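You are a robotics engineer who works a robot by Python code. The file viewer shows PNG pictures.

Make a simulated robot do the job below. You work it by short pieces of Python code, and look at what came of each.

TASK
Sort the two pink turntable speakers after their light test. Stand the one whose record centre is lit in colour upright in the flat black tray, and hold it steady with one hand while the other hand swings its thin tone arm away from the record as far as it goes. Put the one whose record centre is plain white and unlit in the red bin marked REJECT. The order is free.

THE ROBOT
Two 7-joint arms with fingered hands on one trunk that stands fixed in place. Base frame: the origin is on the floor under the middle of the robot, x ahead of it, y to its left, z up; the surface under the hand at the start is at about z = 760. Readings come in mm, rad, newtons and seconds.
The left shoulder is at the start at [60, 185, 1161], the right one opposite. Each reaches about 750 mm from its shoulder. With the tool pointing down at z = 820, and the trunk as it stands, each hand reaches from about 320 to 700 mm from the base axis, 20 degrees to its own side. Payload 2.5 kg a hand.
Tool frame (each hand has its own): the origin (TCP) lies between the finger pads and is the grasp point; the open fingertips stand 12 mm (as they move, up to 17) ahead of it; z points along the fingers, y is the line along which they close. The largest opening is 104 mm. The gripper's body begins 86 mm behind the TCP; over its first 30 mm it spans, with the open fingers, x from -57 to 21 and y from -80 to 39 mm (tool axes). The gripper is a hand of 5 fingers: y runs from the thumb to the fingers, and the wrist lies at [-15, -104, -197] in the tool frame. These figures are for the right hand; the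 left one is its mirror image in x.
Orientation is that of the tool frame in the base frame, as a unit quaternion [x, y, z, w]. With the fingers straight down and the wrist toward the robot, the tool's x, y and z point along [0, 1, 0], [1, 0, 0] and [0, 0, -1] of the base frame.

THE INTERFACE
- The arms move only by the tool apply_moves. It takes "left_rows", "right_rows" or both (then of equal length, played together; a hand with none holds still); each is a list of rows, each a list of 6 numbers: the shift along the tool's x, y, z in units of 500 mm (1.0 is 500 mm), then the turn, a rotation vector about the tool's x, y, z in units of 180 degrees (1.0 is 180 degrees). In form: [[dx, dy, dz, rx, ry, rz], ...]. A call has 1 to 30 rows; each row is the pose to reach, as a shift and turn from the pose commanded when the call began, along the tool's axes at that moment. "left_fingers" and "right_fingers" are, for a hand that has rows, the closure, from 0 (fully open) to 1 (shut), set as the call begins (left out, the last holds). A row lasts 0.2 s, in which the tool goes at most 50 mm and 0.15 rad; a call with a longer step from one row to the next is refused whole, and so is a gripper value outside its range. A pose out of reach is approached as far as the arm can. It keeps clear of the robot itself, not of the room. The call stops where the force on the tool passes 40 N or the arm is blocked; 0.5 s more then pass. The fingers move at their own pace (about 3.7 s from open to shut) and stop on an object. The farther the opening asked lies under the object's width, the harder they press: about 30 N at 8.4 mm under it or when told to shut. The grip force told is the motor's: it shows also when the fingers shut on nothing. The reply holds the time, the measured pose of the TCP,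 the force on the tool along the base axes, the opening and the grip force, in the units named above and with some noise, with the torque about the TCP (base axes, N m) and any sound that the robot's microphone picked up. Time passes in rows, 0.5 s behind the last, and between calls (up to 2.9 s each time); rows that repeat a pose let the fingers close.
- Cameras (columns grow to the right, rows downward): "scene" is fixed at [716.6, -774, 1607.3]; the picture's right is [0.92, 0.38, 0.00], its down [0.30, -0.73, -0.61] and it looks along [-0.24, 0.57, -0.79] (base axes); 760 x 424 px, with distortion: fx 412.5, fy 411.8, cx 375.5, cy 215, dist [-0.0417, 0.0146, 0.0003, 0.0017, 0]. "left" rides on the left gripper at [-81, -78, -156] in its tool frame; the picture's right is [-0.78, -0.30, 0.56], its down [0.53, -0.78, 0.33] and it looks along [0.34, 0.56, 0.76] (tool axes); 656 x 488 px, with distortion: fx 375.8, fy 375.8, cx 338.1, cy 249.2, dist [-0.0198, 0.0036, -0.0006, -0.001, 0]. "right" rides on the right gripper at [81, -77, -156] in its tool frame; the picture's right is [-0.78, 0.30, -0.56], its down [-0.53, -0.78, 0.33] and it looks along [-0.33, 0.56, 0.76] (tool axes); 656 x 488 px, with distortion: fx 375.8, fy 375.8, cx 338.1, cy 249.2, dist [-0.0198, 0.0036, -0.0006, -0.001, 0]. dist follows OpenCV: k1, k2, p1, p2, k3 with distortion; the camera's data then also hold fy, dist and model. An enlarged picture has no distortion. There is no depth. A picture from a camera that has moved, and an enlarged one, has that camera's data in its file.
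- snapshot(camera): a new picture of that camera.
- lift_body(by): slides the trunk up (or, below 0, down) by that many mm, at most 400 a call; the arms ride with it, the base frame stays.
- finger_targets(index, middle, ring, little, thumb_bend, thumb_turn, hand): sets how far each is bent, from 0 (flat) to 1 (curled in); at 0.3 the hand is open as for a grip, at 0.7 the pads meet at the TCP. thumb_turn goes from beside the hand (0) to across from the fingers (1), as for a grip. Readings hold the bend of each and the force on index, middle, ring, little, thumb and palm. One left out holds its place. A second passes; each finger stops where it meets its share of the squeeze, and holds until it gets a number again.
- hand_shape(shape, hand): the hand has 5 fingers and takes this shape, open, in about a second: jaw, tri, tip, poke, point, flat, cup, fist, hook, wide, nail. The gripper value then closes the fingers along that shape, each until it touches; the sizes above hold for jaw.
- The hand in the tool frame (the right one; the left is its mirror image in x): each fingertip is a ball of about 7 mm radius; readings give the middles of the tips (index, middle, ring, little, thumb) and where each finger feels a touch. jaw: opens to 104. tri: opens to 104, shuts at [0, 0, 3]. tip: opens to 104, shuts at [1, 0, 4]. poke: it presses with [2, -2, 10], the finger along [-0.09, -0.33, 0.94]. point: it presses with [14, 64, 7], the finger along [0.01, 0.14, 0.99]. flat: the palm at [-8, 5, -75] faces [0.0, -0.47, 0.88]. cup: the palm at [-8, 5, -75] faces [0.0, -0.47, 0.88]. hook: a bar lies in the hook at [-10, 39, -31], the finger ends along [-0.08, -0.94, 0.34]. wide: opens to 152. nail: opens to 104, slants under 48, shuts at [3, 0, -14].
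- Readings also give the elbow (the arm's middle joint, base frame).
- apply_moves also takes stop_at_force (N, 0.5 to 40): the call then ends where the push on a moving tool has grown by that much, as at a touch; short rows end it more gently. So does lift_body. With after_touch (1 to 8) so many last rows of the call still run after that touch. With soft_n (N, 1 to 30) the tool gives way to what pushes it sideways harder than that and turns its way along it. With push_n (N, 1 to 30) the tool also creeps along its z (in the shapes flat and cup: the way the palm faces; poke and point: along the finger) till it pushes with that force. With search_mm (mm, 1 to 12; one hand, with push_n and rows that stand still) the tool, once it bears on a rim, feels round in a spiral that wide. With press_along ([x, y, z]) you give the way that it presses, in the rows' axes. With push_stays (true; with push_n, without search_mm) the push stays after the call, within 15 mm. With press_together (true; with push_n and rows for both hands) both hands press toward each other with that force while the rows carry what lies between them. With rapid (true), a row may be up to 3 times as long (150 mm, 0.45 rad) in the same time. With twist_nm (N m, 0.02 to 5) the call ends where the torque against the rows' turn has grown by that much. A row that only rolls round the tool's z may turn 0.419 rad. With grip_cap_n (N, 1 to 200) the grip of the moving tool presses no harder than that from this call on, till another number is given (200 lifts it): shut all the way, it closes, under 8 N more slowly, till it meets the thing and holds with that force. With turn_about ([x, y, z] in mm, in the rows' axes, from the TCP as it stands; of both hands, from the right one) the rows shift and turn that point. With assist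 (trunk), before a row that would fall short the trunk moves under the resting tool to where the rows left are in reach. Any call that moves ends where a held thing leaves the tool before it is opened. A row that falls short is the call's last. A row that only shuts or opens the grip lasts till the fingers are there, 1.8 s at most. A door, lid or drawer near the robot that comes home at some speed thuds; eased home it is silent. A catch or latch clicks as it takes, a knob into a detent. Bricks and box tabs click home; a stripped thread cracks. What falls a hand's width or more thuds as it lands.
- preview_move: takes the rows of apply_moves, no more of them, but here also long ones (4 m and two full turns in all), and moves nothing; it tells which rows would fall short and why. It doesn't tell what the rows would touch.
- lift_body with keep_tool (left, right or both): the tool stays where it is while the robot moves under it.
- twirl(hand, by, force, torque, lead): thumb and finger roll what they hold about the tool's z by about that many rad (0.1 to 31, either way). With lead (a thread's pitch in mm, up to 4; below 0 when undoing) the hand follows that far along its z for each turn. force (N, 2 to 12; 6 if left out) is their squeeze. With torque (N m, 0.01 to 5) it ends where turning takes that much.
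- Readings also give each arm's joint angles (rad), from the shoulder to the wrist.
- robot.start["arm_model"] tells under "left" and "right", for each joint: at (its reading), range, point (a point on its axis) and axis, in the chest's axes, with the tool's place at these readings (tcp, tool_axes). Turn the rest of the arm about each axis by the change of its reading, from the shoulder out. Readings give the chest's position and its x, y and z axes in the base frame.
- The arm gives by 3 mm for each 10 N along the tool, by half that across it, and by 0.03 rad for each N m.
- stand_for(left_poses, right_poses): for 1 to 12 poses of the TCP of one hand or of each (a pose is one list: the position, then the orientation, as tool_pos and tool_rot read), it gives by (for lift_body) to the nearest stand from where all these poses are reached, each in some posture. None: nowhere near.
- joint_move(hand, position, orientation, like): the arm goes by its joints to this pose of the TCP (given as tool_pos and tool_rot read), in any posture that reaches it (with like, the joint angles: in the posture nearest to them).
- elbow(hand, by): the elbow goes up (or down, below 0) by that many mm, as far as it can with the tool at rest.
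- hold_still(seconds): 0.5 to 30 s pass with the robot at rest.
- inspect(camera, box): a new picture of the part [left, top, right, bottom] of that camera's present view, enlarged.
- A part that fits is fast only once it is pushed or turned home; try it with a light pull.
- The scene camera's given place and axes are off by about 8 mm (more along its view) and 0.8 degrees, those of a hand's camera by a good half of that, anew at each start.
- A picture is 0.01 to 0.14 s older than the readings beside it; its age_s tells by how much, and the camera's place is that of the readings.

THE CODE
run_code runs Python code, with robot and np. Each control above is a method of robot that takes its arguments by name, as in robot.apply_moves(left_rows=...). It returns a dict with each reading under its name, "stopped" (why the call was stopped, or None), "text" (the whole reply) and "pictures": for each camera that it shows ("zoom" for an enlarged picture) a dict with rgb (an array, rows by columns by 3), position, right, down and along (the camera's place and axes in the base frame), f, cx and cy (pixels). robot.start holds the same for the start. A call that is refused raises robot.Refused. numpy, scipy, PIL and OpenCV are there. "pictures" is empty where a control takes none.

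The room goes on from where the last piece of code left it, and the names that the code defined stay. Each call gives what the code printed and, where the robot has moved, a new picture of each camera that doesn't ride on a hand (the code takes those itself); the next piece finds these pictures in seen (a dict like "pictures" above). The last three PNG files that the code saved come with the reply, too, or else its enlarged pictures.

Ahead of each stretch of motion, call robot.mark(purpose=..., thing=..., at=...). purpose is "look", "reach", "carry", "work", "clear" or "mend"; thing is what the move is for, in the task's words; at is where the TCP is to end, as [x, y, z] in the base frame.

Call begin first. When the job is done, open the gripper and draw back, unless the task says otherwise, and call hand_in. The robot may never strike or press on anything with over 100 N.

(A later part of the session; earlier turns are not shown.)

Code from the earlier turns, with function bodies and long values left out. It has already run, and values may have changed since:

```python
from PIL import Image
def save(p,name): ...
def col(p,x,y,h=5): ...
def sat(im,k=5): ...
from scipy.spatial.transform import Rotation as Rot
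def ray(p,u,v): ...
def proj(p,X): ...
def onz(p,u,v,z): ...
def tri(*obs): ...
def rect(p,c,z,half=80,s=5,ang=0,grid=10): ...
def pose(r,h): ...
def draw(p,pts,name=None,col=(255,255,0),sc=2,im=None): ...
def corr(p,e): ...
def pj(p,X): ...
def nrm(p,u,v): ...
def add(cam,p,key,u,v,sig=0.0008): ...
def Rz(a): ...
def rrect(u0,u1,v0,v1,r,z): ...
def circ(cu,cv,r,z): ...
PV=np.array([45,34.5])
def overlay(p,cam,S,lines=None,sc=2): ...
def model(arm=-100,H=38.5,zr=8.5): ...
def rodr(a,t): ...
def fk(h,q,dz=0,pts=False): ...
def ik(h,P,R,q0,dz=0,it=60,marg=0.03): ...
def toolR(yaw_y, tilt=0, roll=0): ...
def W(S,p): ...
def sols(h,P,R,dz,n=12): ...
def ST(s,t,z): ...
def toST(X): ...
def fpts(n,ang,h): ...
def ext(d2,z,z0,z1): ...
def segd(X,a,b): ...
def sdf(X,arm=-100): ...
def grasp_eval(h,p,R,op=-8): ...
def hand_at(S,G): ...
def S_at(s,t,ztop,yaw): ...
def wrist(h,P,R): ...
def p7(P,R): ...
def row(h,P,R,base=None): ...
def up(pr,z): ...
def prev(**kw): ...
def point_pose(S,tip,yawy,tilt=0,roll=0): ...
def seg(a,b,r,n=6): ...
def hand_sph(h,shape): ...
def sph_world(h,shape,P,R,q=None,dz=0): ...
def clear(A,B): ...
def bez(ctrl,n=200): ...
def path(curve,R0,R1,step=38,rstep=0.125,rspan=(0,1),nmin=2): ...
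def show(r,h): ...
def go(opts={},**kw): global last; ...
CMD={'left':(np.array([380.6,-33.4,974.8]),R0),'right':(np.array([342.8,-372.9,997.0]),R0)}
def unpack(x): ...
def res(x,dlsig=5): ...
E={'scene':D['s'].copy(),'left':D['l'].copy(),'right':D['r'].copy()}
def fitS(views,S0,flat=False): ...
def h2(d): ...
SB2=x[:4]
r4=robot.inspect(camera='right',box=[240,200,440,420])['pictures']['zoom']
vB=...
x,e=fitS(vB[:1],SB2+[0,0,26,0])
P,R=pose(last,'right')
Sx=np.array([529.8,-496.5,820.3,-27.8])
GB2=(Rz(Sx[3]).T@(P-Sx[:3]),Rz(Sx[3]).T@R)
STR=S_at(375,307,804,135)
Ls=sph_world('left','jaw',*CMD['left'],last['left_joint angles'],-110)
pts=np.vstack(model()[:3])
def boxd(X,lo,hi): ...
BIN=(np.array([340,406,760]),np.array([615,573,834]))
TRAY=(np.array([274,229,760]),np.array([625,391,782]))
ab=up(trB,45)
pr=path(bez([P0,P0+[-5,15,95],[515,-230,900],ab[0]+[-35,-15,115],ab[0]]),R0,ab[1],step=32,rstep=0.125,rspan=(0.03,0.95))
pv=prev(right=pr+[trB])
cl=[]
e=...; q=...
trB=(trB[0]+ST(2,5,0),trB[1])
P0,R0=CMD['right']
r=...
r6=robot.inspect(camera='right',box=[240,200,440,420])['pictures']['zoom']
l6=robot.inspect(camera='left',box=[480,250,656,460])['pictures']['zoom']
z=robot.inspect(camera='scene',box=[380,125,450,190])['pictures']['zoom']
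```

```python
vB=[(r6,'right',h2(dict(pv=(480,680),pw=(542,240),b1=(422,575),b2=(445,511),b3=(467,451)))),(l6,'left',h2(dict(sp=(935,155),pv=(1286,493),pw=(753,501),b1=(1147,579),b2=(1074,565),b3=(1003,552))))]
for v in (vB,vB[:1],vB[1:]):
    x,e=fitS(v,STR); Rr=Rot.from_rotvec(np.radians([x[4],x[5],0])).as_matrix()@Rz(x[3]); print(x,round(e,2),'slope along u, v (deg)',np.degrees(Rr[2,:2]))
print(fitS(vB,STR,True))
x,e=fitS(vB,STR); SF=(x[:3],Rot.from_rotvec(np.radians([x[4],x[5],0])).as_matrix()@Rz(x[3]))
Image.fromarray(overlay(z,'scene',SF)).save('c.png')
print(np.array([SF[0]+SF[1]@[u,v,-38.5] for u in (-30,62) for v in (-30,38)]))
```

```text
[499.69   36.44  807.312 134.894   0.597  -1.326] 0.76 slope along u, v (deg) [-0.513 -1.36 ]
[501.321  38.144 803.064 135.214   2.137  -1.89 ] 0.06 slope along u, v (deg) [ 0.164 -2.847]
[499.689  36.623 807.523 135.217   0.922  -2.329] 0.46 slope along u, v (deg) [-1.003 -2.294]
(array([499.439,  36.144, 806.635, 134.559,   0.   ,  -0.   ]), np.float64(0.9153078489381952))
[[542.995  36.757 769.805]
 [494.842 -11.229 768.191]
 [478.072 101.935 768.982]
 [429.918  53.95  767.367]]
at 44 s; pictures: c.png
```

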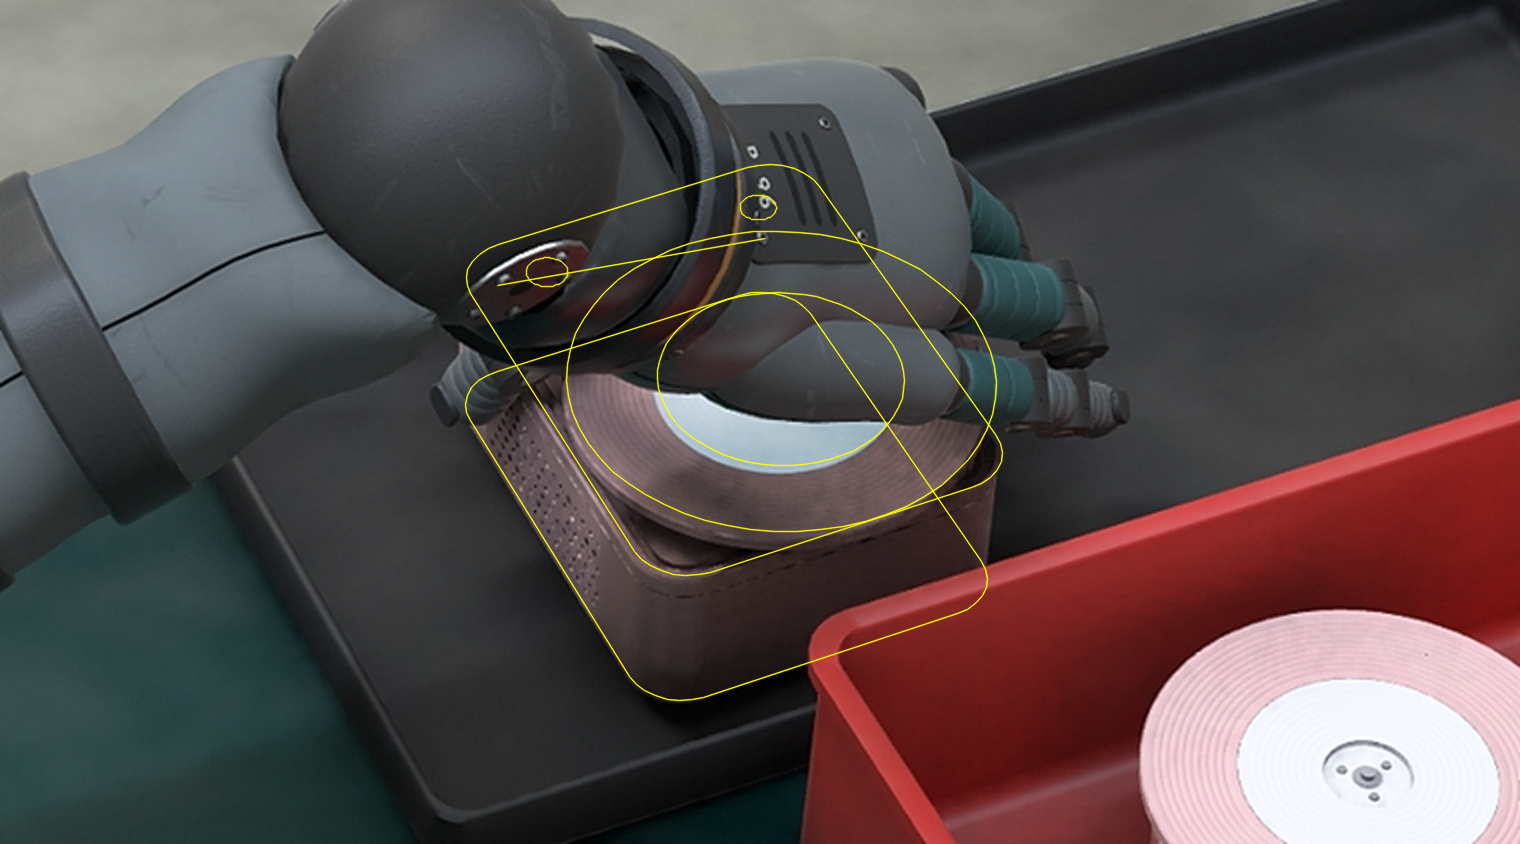

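```python
P0,R0=CMD['right']; ax=Rz(135)@[1,0,0]; piv=SF[0]+SF[1]@[16,42,-38.5]
rows=[]
for f in (0.35,0.7,1):
    Q=Rot.from_rotvec(ax*np.radians(2.0*f)).as_matrix(); rows.append((piv+Q@(P0-piv)-[0,0,0.7*f],Q@R0))
r=go(right=rows)
r7=robot.inspect(camera='right',box=[240,200,440,420])['pictures']['zoom']
l7=robot.inspect(camera='left',box=[480,250,656,460])['pictures']['zoom']
S3=np.array([500.5,37.3,805.5,135.0])
Image.fromarray(overlay(r7,'right',S3)).save('a.png'); Image.fromarray(overlay(l7,'left',S3)).save('b.png')
```

```text
right rows 3 err [-0.9  0.1  1.1] [-0.002 -0.004  0.002]
t 44.6 stopped None
   right_tool_pos [470.1, 60.3, 801.6]
   right_tool_rot [0.396, 0.885, 0.07, -0.234]
   right_ft_force [0.5, -2.3, 3.2]
   right_ft_torque [0.05, 0.03, 0.01]
   right_finger_gap 84.4
   right_finger_force 15.6
   right_shape fingers
   right_bend [0.34, 0.36, 0.13, 0.05, 0.11, 1.0]
   right_finger forces [8.0, 7.0, 0.0, 0.1, 16.2, 0.0]
   right_fingertips [[10.9, 51.7, 5.2], [-13.1, 50.9, 5.8], [-30.0, 81.8, -11.0], [-50.5, 73.7, -32.8], [-3.8, -47.2, 4.4]]
   right_touch [[9.9, 44.5, -1.9], [-14.0, 46.2, 5.9], None, None, [-4.5, -41.4, -3.3]]
   right_joint angles [0.902, 0.232, -0.759, 1.393, 1.169, -1.318, 0.182]
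   right_elbow [278.5, -235.2, 898.0]
   right joints allow a turn about the tool's z of [1.92, -0.873]
   chest position [4.2, 1.2, 1051.9]
at 45 s; pictures: scene, a.png, b.png
```

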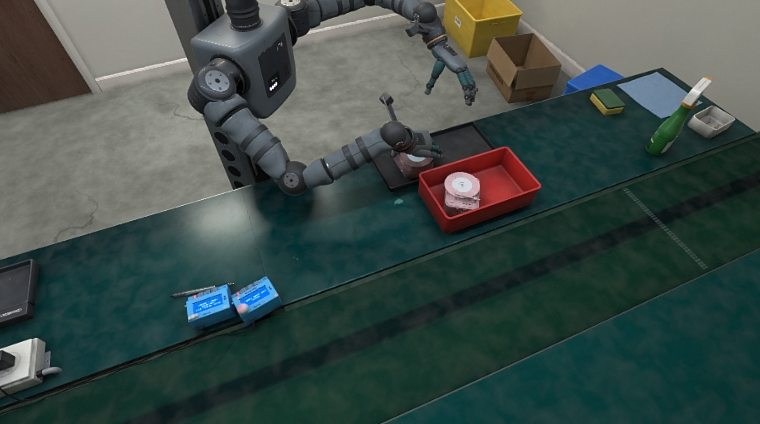

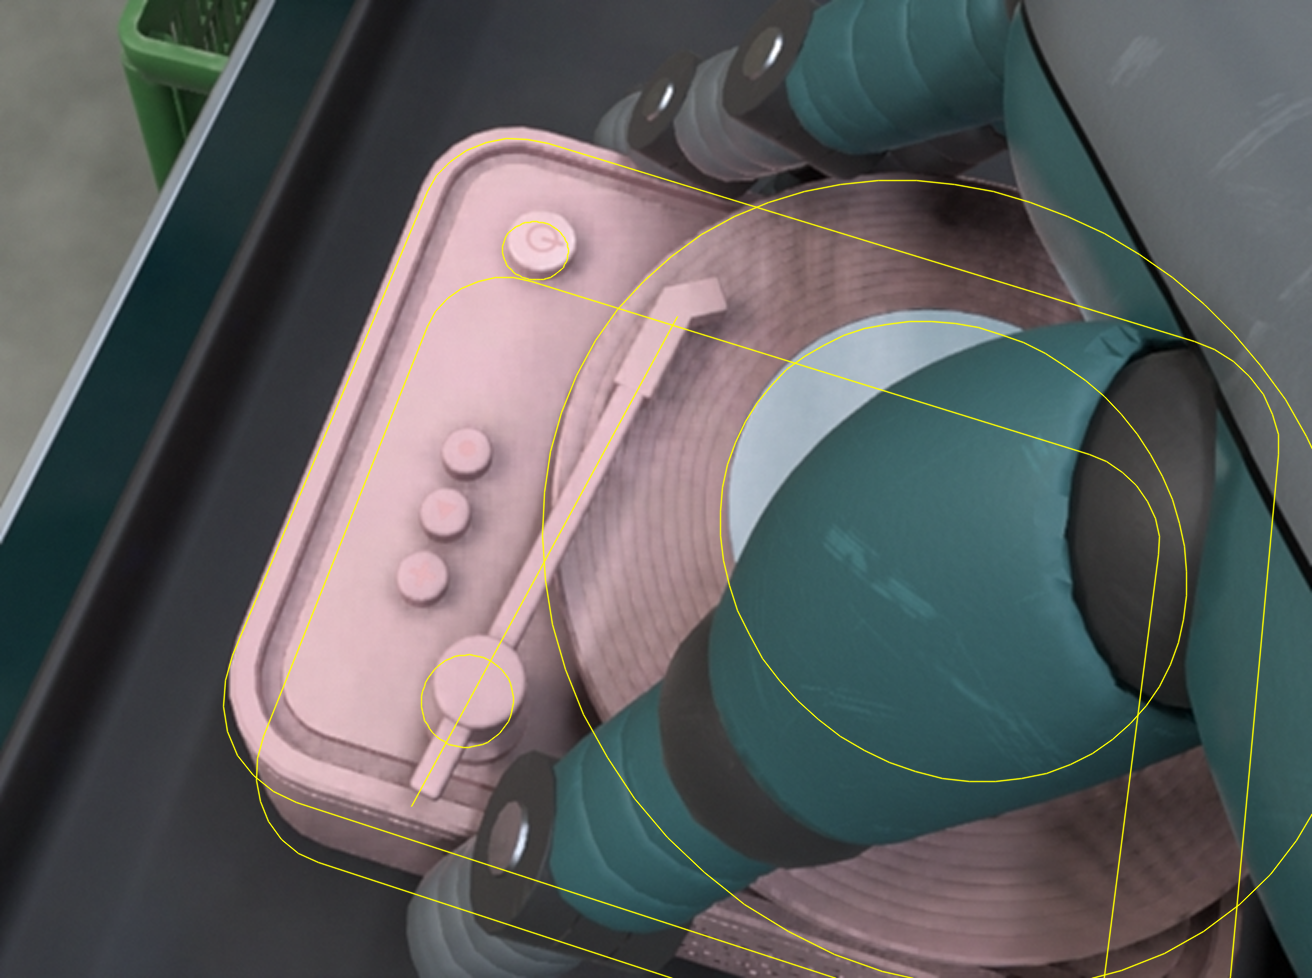

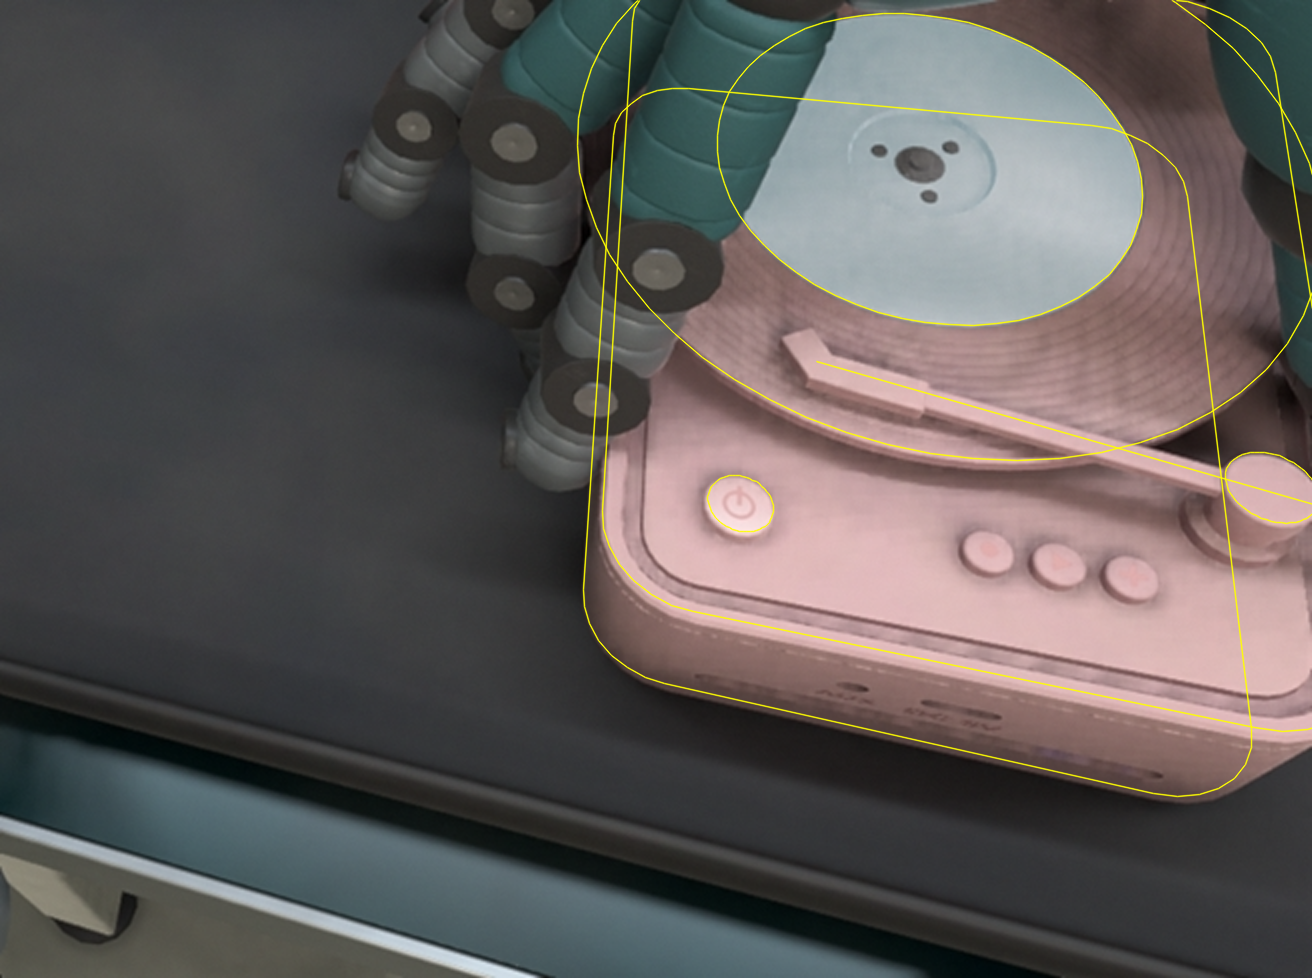

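```python
def tip_at(ang,rad,off,z):
    a=np.radians(ang); d=np.array([np.cos(a),np.sin(a)]); n=np.array([d[1],-d[0]])
    return np.array([*(PV+rad*d+off*n),z])
print(tip_at(-100,38,11.5,17))
YY=(-27,-10,-5)
c=point_pose(S3,tip_at(-100,38,11.5,16.8),*YY)
robot.mark(purpose='reach',thing="the lit speaker's thin tone arm",at=[float(v) for v in c[0]])
r=robot.hand_shape(shape='point',hand='left'); show(r,'left'); print(r['right_ft_force'],r['right_finger forces']); last=r
Rs=sph_world('right','jaw',*pose(r,'right'),r['right_joint angles'],-110)
TIPL=np.array(r['left_fingertips'][0])
for YY in ((-27,-10,-5),(-25,-5,-8),(-30,-5,-8),(-22,-10,-8)):
    c=point_pose(S3,tip_at(-100,38,11.5,16.8),*YY); hov=point_pose(S3,tip_at(-100,38,8,34),*YY)
    P0,R0=CMD['left']
    pl=path(bez([P0,P0+ST(-60,-25,-15),hov[0]+ST(0,-25,35),hov[0]]),R0,hov[1],step=24,rspan=(0,0.9))
    arc=[point_pose(S3,tip_at(a,38,8,15),*YY) for a in (-90,-70,-50,-30,-10)]
    print(YY,[clear(sph_world('left','point',*p),Rs).min().round() for p in pl+[c]+arc])
    print((Rz(135).T@(c[0]+np.array(r['left_fingertips'])@c[1].T-S3[:3]).T).T.round())
    print(prev(left=pl+[c]+arc)['text'].split('left fingertips')[0])
```

```text
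[27.076 -0.926 17.   ]
t 46.2 stopped None
   left_tool_pos [524.8, 192.6, 905.6]
   left_tool_rot [0.761, 0.627, -0.088, 0.141]
   left_ft_force [0.4, -0.4, -0.7]
   left_ft_torque [-0.01, 0.02, 0.02]
   left_finger_gap 0.0
   left_finger_force 0.0
   left_shape point
   left_bend [0.27, 0.99, 0.97, 0.97, 1.0, 0.66]
   left_finger forces [0.0, 0.0, 0.1, 0.0, 0.1, 0.0]
   left_fingertips [[-13.5, 65.0, -1.4], [9.6, -6.9, -54.8], [24.9, -11.5, -57.3], [37.6, -10.2, -63.2], [-18.9, 34.5, -28.4]]
   left_joint angles [1.532, 1.119, -1.422, 1.744, -1.662, 0.881, -2.573]
   left_elbow [195.7, 418.4, 1047.2]
   chest position [4.2, 1.9, 1050.4]
[-0.8, -0.2, 3.3] [7.7, 7.0, 0.0, 0.1, 16.5, 0.0]
(-27, -10, -5) [np.float64(99.0), np.float64(82.0), np.float64(63.0), np.float64(43.0), np.float64(25.0), np.float64(15.0), np.float64(16.0), np.float64(16.0), np.float64(13.0), np.float64(17.0), np.float64(20.0), np.float64(28.0), np.float64(39.0), np.float64(46.0), np.float64(43.0)]
[[ 27.  -1.  17.]
 [109.  -8.  59.]
 [118. -21.  58.]
 [121. -34.  62.]
 [ 58.  10.  42.]]
every row is in reach

(-25, -5, -8) [np.float64(99.0), np.float64(83.0), np.float64(63.0), np.float64(43.0), np.float64(26.0), np.float64(16.0), np.float64(16.0), np.float64(17.0), np.float64(15.0), np.float64(19.0), np.float64(22.0), np.float64(28.0), np.float64(39.0), np.float64(46.0), np.float64(43.0)]
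[[ 27.  -1.  17.]
 [110.  -0.  57.]
 [120. -13.  58.]
 [124. -26.  63.]
 [ 58.  14.  40.]]
every row is in reach

(-30, -5, -8) [np.float64(99.0), np.float64(82.0), np.float64(63.0), np.float64(43.0), np.float64(25.0), np.float64(15.0), np.float64(16.0), np.float64(17.0), np.float64(15.0), np.float64(19.0), np.float64(22.0), np.float64(28.0), np.float64(39.0), np.float64(46.0), np.float64(43.0)]
[[ 27.  -1.  17.]
 [110.  -7.  57.]
 [118. -21.  58.]
 [121. -34.  63.]
 [ 59.  11.  40.]]
every row is in reach

(-22, -10, -8) [np.float64(100.0), np.float64(86.0), np.float64(70.0), np.float64(51.0), np.float64(34.0), np.float64(21.0), np.float64(15.0), np.float64(17.0), np.float64(17.0), np.float64(15.0), np.float64(18.0), np.float64(21.0), np.float64(28.0), np.float64(39.0), np.float64(46.0), np.float64(43.0)]
[[ 27.  -1.  17.]
 [111.   0.  55.]
 [122. -12.  54.]
 [126. -25.  58.]
 [ 58.  13.  40.]]
every row is in reach
at 46 s; pictures: scene
```

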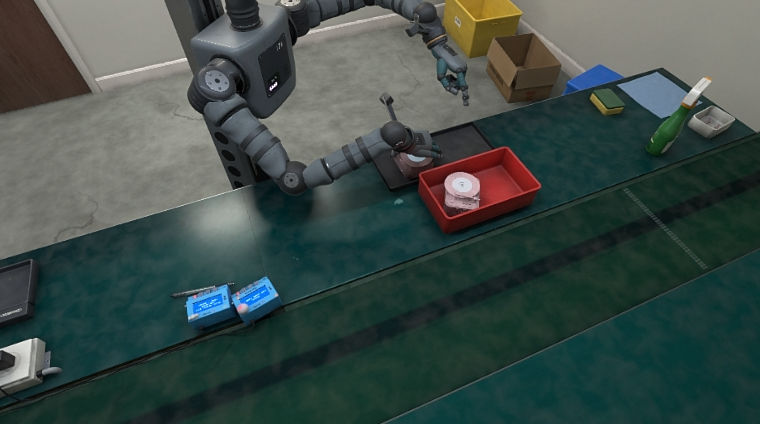

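```python
YY=(-25,-7,-7); TIPL=np.array([-13.7,64.3,-0.8])
hov=point_pose(S3,tip_at(-100,38,10,30),*YY)
P0,R0=CMD['left']
pl=path(bez([P0,P0+ST(-60,-35,-15),hov[0]+ST(0,-32,35),hov[0]]),R0,hov[1],step=22,rspan=(0,0.9))
print([float(clear(sph_world('left','point',*p),Rs).min().round()) for p in pl])
r=go(left=pl); print(r['right_ft_force'],r['right_finger forces'])
def tipS(r):
    P,R=pose(r,'left'); return Rz(S3[3]).T@(P+R@np.array(r['left_fingertips'][0])-S3[:3])
def look(arm=-100):
    global rz,lz
    P,R=pose(last,'left'); T=P+R@np.array(last['left_fingertips'][0]); print('tip',tipS(last))
    rz=robot.inspect(camera='right',box=[220,200,420,410])['pictures']['zoom']
    lz=robot.inspect(camera='left',box=[230,150,450,350])['pictures']['zoom']
    for p,cam,n in ((rz,'right','a.png'),(lz,'left','b.png')):
        draw(corr(p,E[cam]),[T],n,im=overlay(p,cam,S3,model(arm)[2:]))
look()
```

```text
[102.0, 90.0, 76.0, 60.0, 44.0, 30.0, 21.0, 18.0, 18.0, 16.0, 14.0]
left rows 11 err [ 0.   1.2 -1.7] [-0.004 -0.001  0.002]
t 49.5 stopped None
   left_tool_pos [429.3, 98.6, 823.5]
   left_tool_rot [0.842, 0.533, -0.019, 0.086]
   left_ft_force [0.0, -0.4, 0.3]
   left_ft_torque [-0.02, -0.01, 0.0]
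   left_finger_gap 96.1
   left_finger_force 0.1
   left_shape point
   left_bend [0.3, 1.0, 1.0, 1.0, 0.99, 0.87]
   left_finger forces [0.0, 0.1, 0.0, 0.0, 0.0, 0.1]
   left_fingertips [[-14.0, 62.1, 0.0], [9.3, -7.7, -57.7], [24.4, -10.8, -62.3], [36.5, -10.2, -67.4], [-18.2, 31.1, -27.2]]
   left_joint angles [1.349, 1.068, -1.513, 2.213, -2.248, 0.897, -2.204]
   left_elbow [203.3, 411.4, 1019.0]
   left joints allow a turn about the tool's z of [0.349, -5.585]
   chest position [4.0, 1.6, 1050.4]
[-0.2, -0.3, 3.2] [7.9, 6.9, 0.0, 0.0, 16.2, 0.0]
tip [31.26  -1.073 27.46 ]
at 50 s; pictures: scene, a.png, b.png
```

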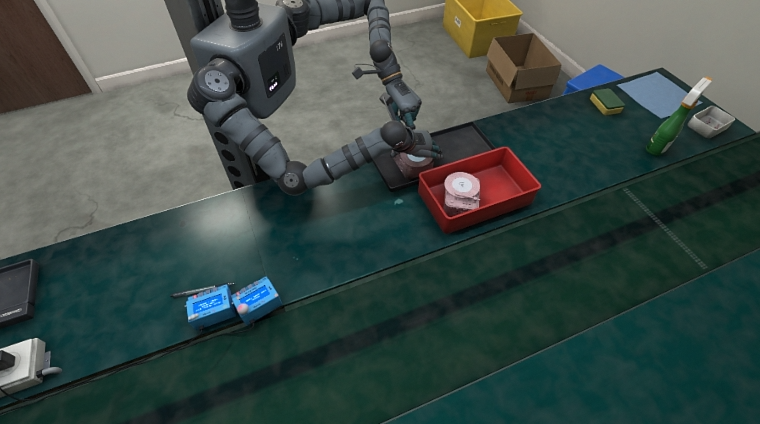

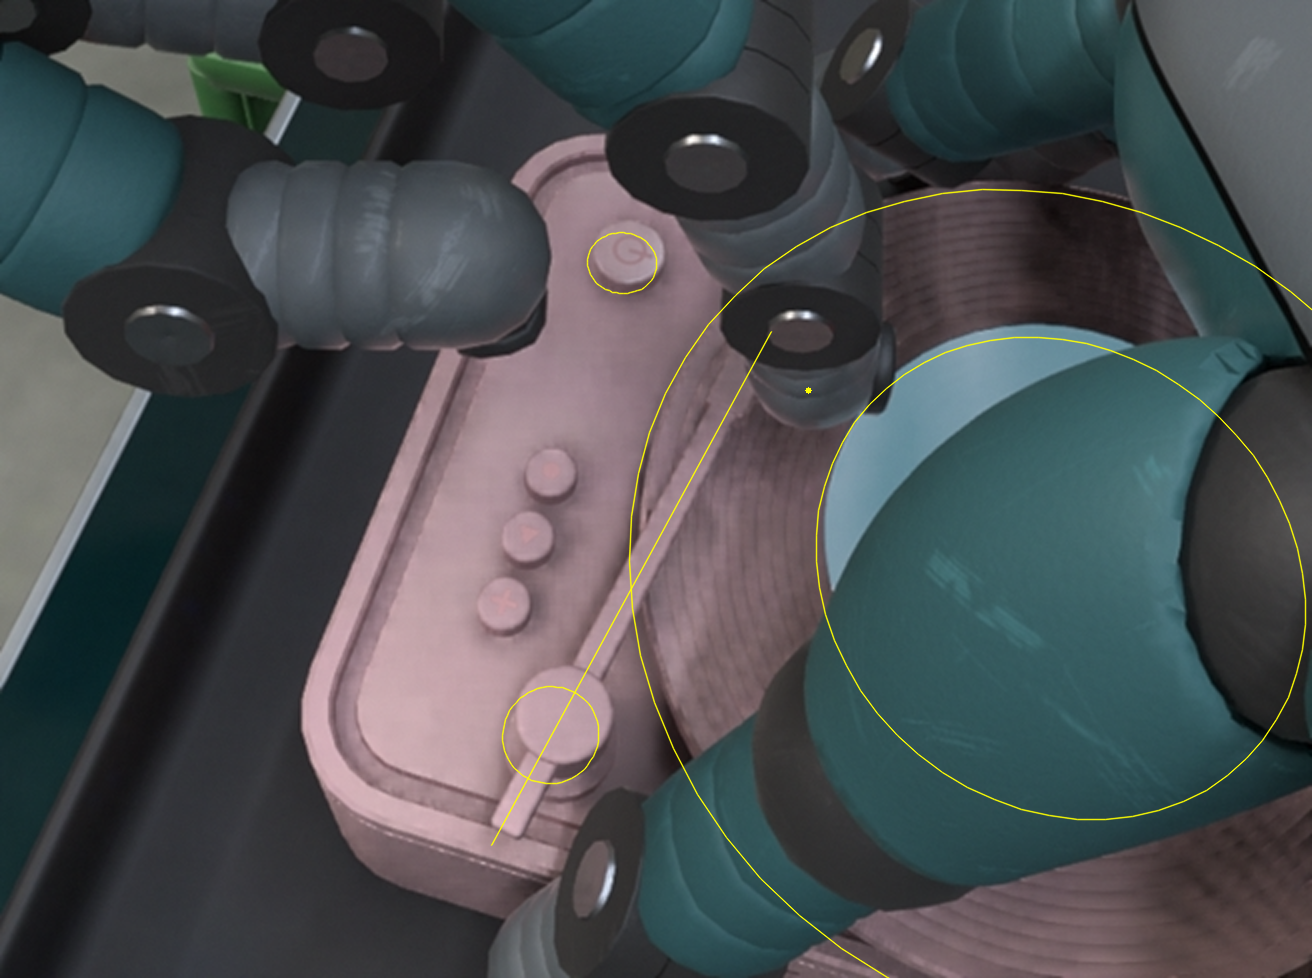

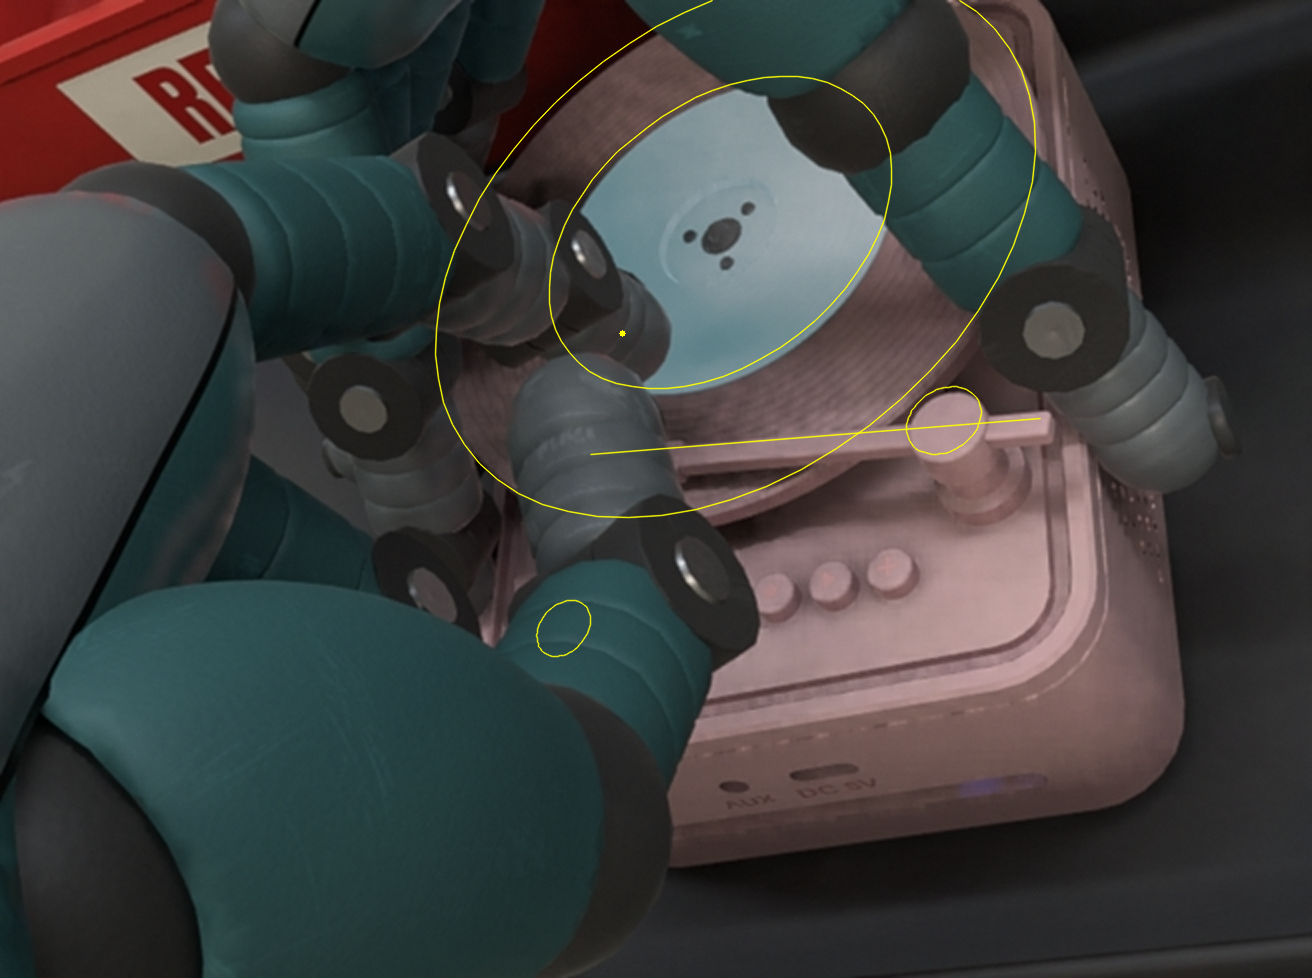

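```python
def camS(p,cam,d,flat):
    x,e=fitS([(p,cam,h2(d))],S3,flat); Rr=Rot.from_rotvec(np.radians([x[4],x[5],0])).as_matrix()@Rz(x[3]); q=corr(p,E[cam]); o=dict(q)
    o['position']=Rr.T@(q['position']-x[:3])
    for k in ('right','down','along'): o[k]=Rr.T@q[k]
    print(cam,x,round(e,2)); return o
cr=camS(rz,'right',dict(pv=(564,715),pw=(628,251),b1=(503,604),b2=(527,536),b3=(550,472)),False)
for flat in (True,False):
    cl_=camS(lz,'left',dict(sp=(719,231),pv=(948,426),b1=(891,571),b2=(832,583),b3=(773,595)),flat)
    for n,a,b in (('tip',(812,366),(621,331)),('DIP',(801,330),(588,253)),('PIP',(706,163),(470,200))):
        X,e=tri((cr,a[0]/2-.5,a[1]/2-.5),(cl_,b[0]/2-.5,b[1]/2-.5)); P,R=pose(last,'left'); print(n,X,e,'in tool',R.T@(W(S3,X)-P))
print('px radius of 7mm',2*7*rz['f']/np.linalg.norm(cr['position']-[31,-1,27]),2*7*lz['f']/np.linalg.norm(cl_['position']-[31,-1,27]))
# tone arm: tail end top corners and head from earlier views
c7=camS(r7,'right',dict(pv=(479,681),pw=(542,239),b1=(422,575),b2=(445,511),b3=(467,451)),False)
d7=camS(l7,'left',dict(sp=(920,159),pv=(1272,488),pw=(740,503),b1=(1131,577),b2=(1059,564),b3=(988,552)),True)
for n,a,b in (('head inner corner',(690,318),(830,357)),('head tip',(725,308),(810,329)),('head tip2',(717,278),(784,338)),('head start in',(648,395),(928,385))):
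    print(n,tri((c7,a[0]/2-.5,a[1]/2-.5),(d7,b[0]/2-.5,b[1]/2-.5)))
```

```text
right [503.093  39.894 801.807 135.48    1.176  -0.861] 0.07
left [499.836  37.216 804.509 134.926  -0.      0.   ] 0.07
tip [31.628 -1.236 29.903] [0.3, 0.3] in tool [-14.029  62.117  -2.476]
DIP [33.93   3.848 46.585] [0.5, 0.5] in tool [-20.102  60.313 -18.887]
PIP [44.935  4.419 69.823] [0.9, 0.9] in tool [-19.914  52.757 -43.47 ]
left [499.436  37.273 804.792 134.91   -0.102   0.287] 0.07
tip [31.614 -1.211 29.833] [0.4, 0.4] in tool [-14.049  62.112  -2.403]
DIP [33.908  3.873 46.426] [0.6, 0.6] in tool [-20.114  60.305 -18.724]
PIP [44.914  4.471 69.601] [1.1, 1.1] in tool [-19.942  52.732 -43.243]
px radius of 7mm 69.72718835840655 57.555897438407435
right [503.129  39.798 802.023 135.315   0.874  -1.221] 0.06
left [500.232  37.863 806.513 134.982   0.     -0.   ] 0.23
head inner corner (array([ 35.287, -12.285,  12.737]), [0.3, 0.3])
head tip (array([ 31.691, -14.686,  13.098]), [0.2, 0.2])
head tip2 (array([ 33.662, -17.911,  13.384]), [0.4, 0.4])
head start in (array([37.43 , -1.186, 13.334]), [0.4, 0.4])
at 50 s; pictures: none, as the robot has not moved
```

```python
REF=np.array([31.6,-1.2,29.0])
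def tp(p): return hov[0]+Rz(135)@(np.array(p)-REF),hov[1]
t0=tip_at(-100,38,12,17.0)
pl=path(bez([tp(REF)[0],tp([t0[0],t0[1],26])[0],tp(t0)[0]]),hov[1],hov[1],step=4)
r=go(left=pl,opts=dict(stop_at_force=2.5)); print(r['right_ft_force'],r['right_finger forces'])
look()
```

```text
left rows 5 err [ 1.1  0.4 -1.4] [-0.004 -0.001  0.002]
t 50.8 stopped None
   left_tool_pos [433.7, 94.0, 811.8]
   left_tool_rot [0.842, 0.533, -0.019, 0.086]
   left_ft_force [-0.2, 0.7, 0.3]
   left_ft_torque [0.01, -0.01, 0.0]
   left_finger_gap 96.1
   left_finger_force 0.0
   left_shape point
   left_bend [0.3, 1.0, 1.0, 1.0, 0.99, 0.87]
   left_finger forces [0.0, 0.1, 0.0, 0.1, 0.1, 0.0]
   left_fingertips [[-14.0, 62.1, 0.0], [9.3, -7.7, -57.7], [24.4, -10.8, -62.3], [36.5, -10.2, -67.4], [-18.2, 31.1, -27.2]]
   left_joint angles [1.318, 1.037, -1.524, 2.185, -2.295, 0.883, -2.185]
   left_elbow [211.4, 406.3, 1011.5]
   left joints allow a turn about the tool's z of [0.349, -5.585]
   chest position [4.1, 1.6, 1050.4]
[0.6, 0.0, 3.2] [8.0, 6.9, 0.0, 0.1, 16.2, 0.0]
tip [24.896 -0.932 15.76 ]
at 51 s; pictures: scene, a.png, b.png
```

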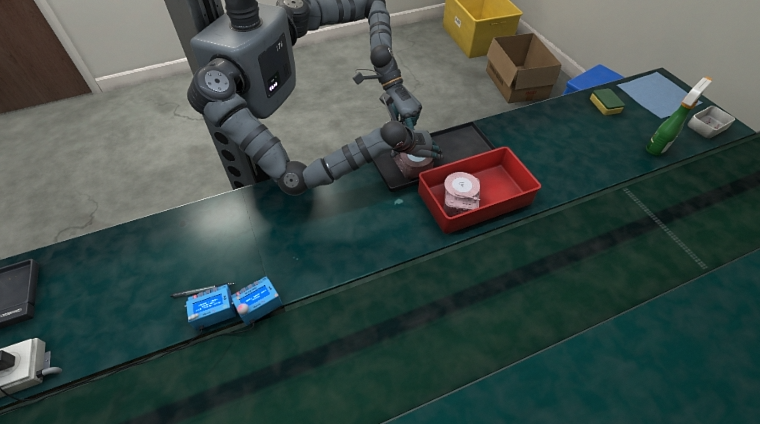

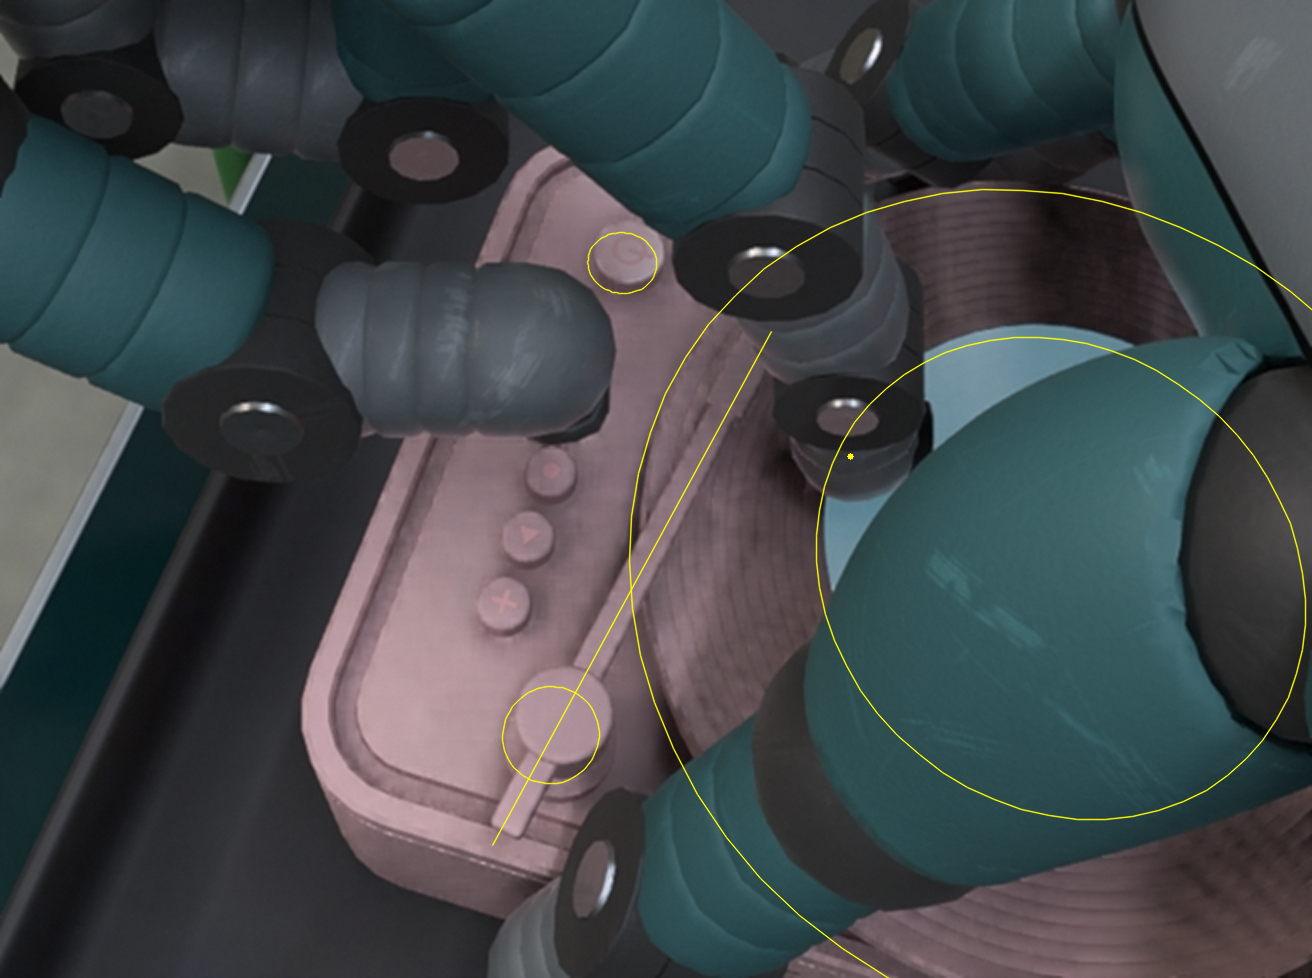

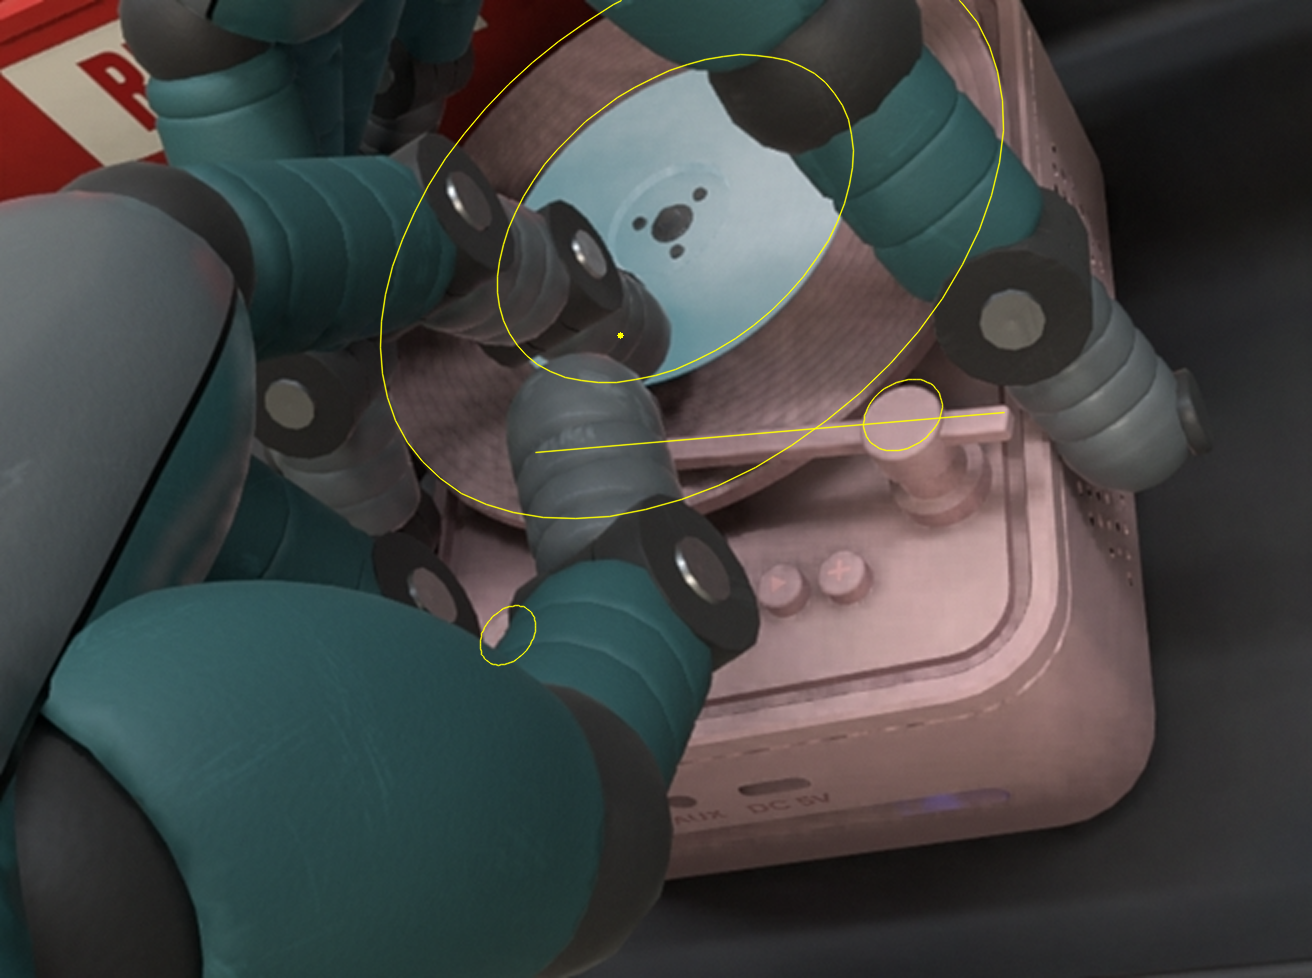

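```python
def zt(a): return float(np.interp(a,[-72,-62],[16.9,14.8]))
angs=np.arange(-101,-11,3.0)
pl=[tp(tip_at(a,38,8.3,zt(a))) for a in angs]; print(len(pl))
robot.mark(purpose='work',thing="the lit speaker's thin tone arm, swung away from the record to its stop",at=[float(v) for v in tp(tip_at(-55,38,8.3,15))[0]])
r=go(left=pl,opts=dict(stop_at_force=2.5)); print(r['right_ft_force'],r['right_finger forces'])
print([ln for ln in r['text'].split('\n') if not ln.startswith(('left_','right_'))])
look()
```

```text
30
left rows 30 err [37.1 -4.6  0.3] [-0.006 -0.005  0.   ]
t 54.0 stopped stopped in row 13 (left hand): the force on the tool changed by as much as was asked; the commanded pose now lies on the row's line, as far along as the tool got
   left_tool_pos [419.2, 113.9, 811.3]
   left_tool_rot [0.842, 0.532, -0.018, 0.088]
   left_ft_force [0.7, -1.5, 2.2]
   left_ft_torque [-0.07, -0.15, 0.03]
   left_finger_gap 0.0
   left_finger_force 0.0
   left_shape point
   left_bend [0.28, 1.0, 1.0, 1.0, 0.99, 0.87]
   left_finger forces [2.4, 0.1, 0.0, 0.1, 0.0, 0.0]
   left_fingertips [[-14.2, 64.5, -0.6], [9.3, -7.7, -57.7], [24.4, -10.8, -62.3], [36.5, -10.2, -67.4], [-18.2, 31.1, -27.2]]
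   left_touch [[-13.4, 62.7, 3.9], None, None, None, None]
   left_joint angles [1.3, 1.138, -1.524, 2.248, -2.292, 0.845, -2.211]
   left_elbow [189.2, 421.6, 1016.7]
   left joints allow a turn about the tool's z of [0.349, -5.76]
   chest position [4.1, 1.6, 1050.4]
[0.0, -0.4, -0.9] [7.4, 7.3, 0.0, 0.0, 15.5, 0.0]
['time: 54.0', "left joints allow a turn about the tool's z of: [0.349, -5.76]", 'trunk travel left (down, up): [-606.0, 244.0]', 'chest position: [4.1, 1.6, 1050.4]', 'chest axes: [[1.0, 0.0, -0.0036], [0.0, 1.0, -0.0007], [0.0036, 0.0007, 1.0]]', "stopped in row 13 (left hand): the force on the tool changed by as much as was asked; the commanded pose now lies on the row's line, as far along as the tool got"]
tip [47.049 -5.322 16.473]
at 54 s; pictures: scene, a.png, b.png
```

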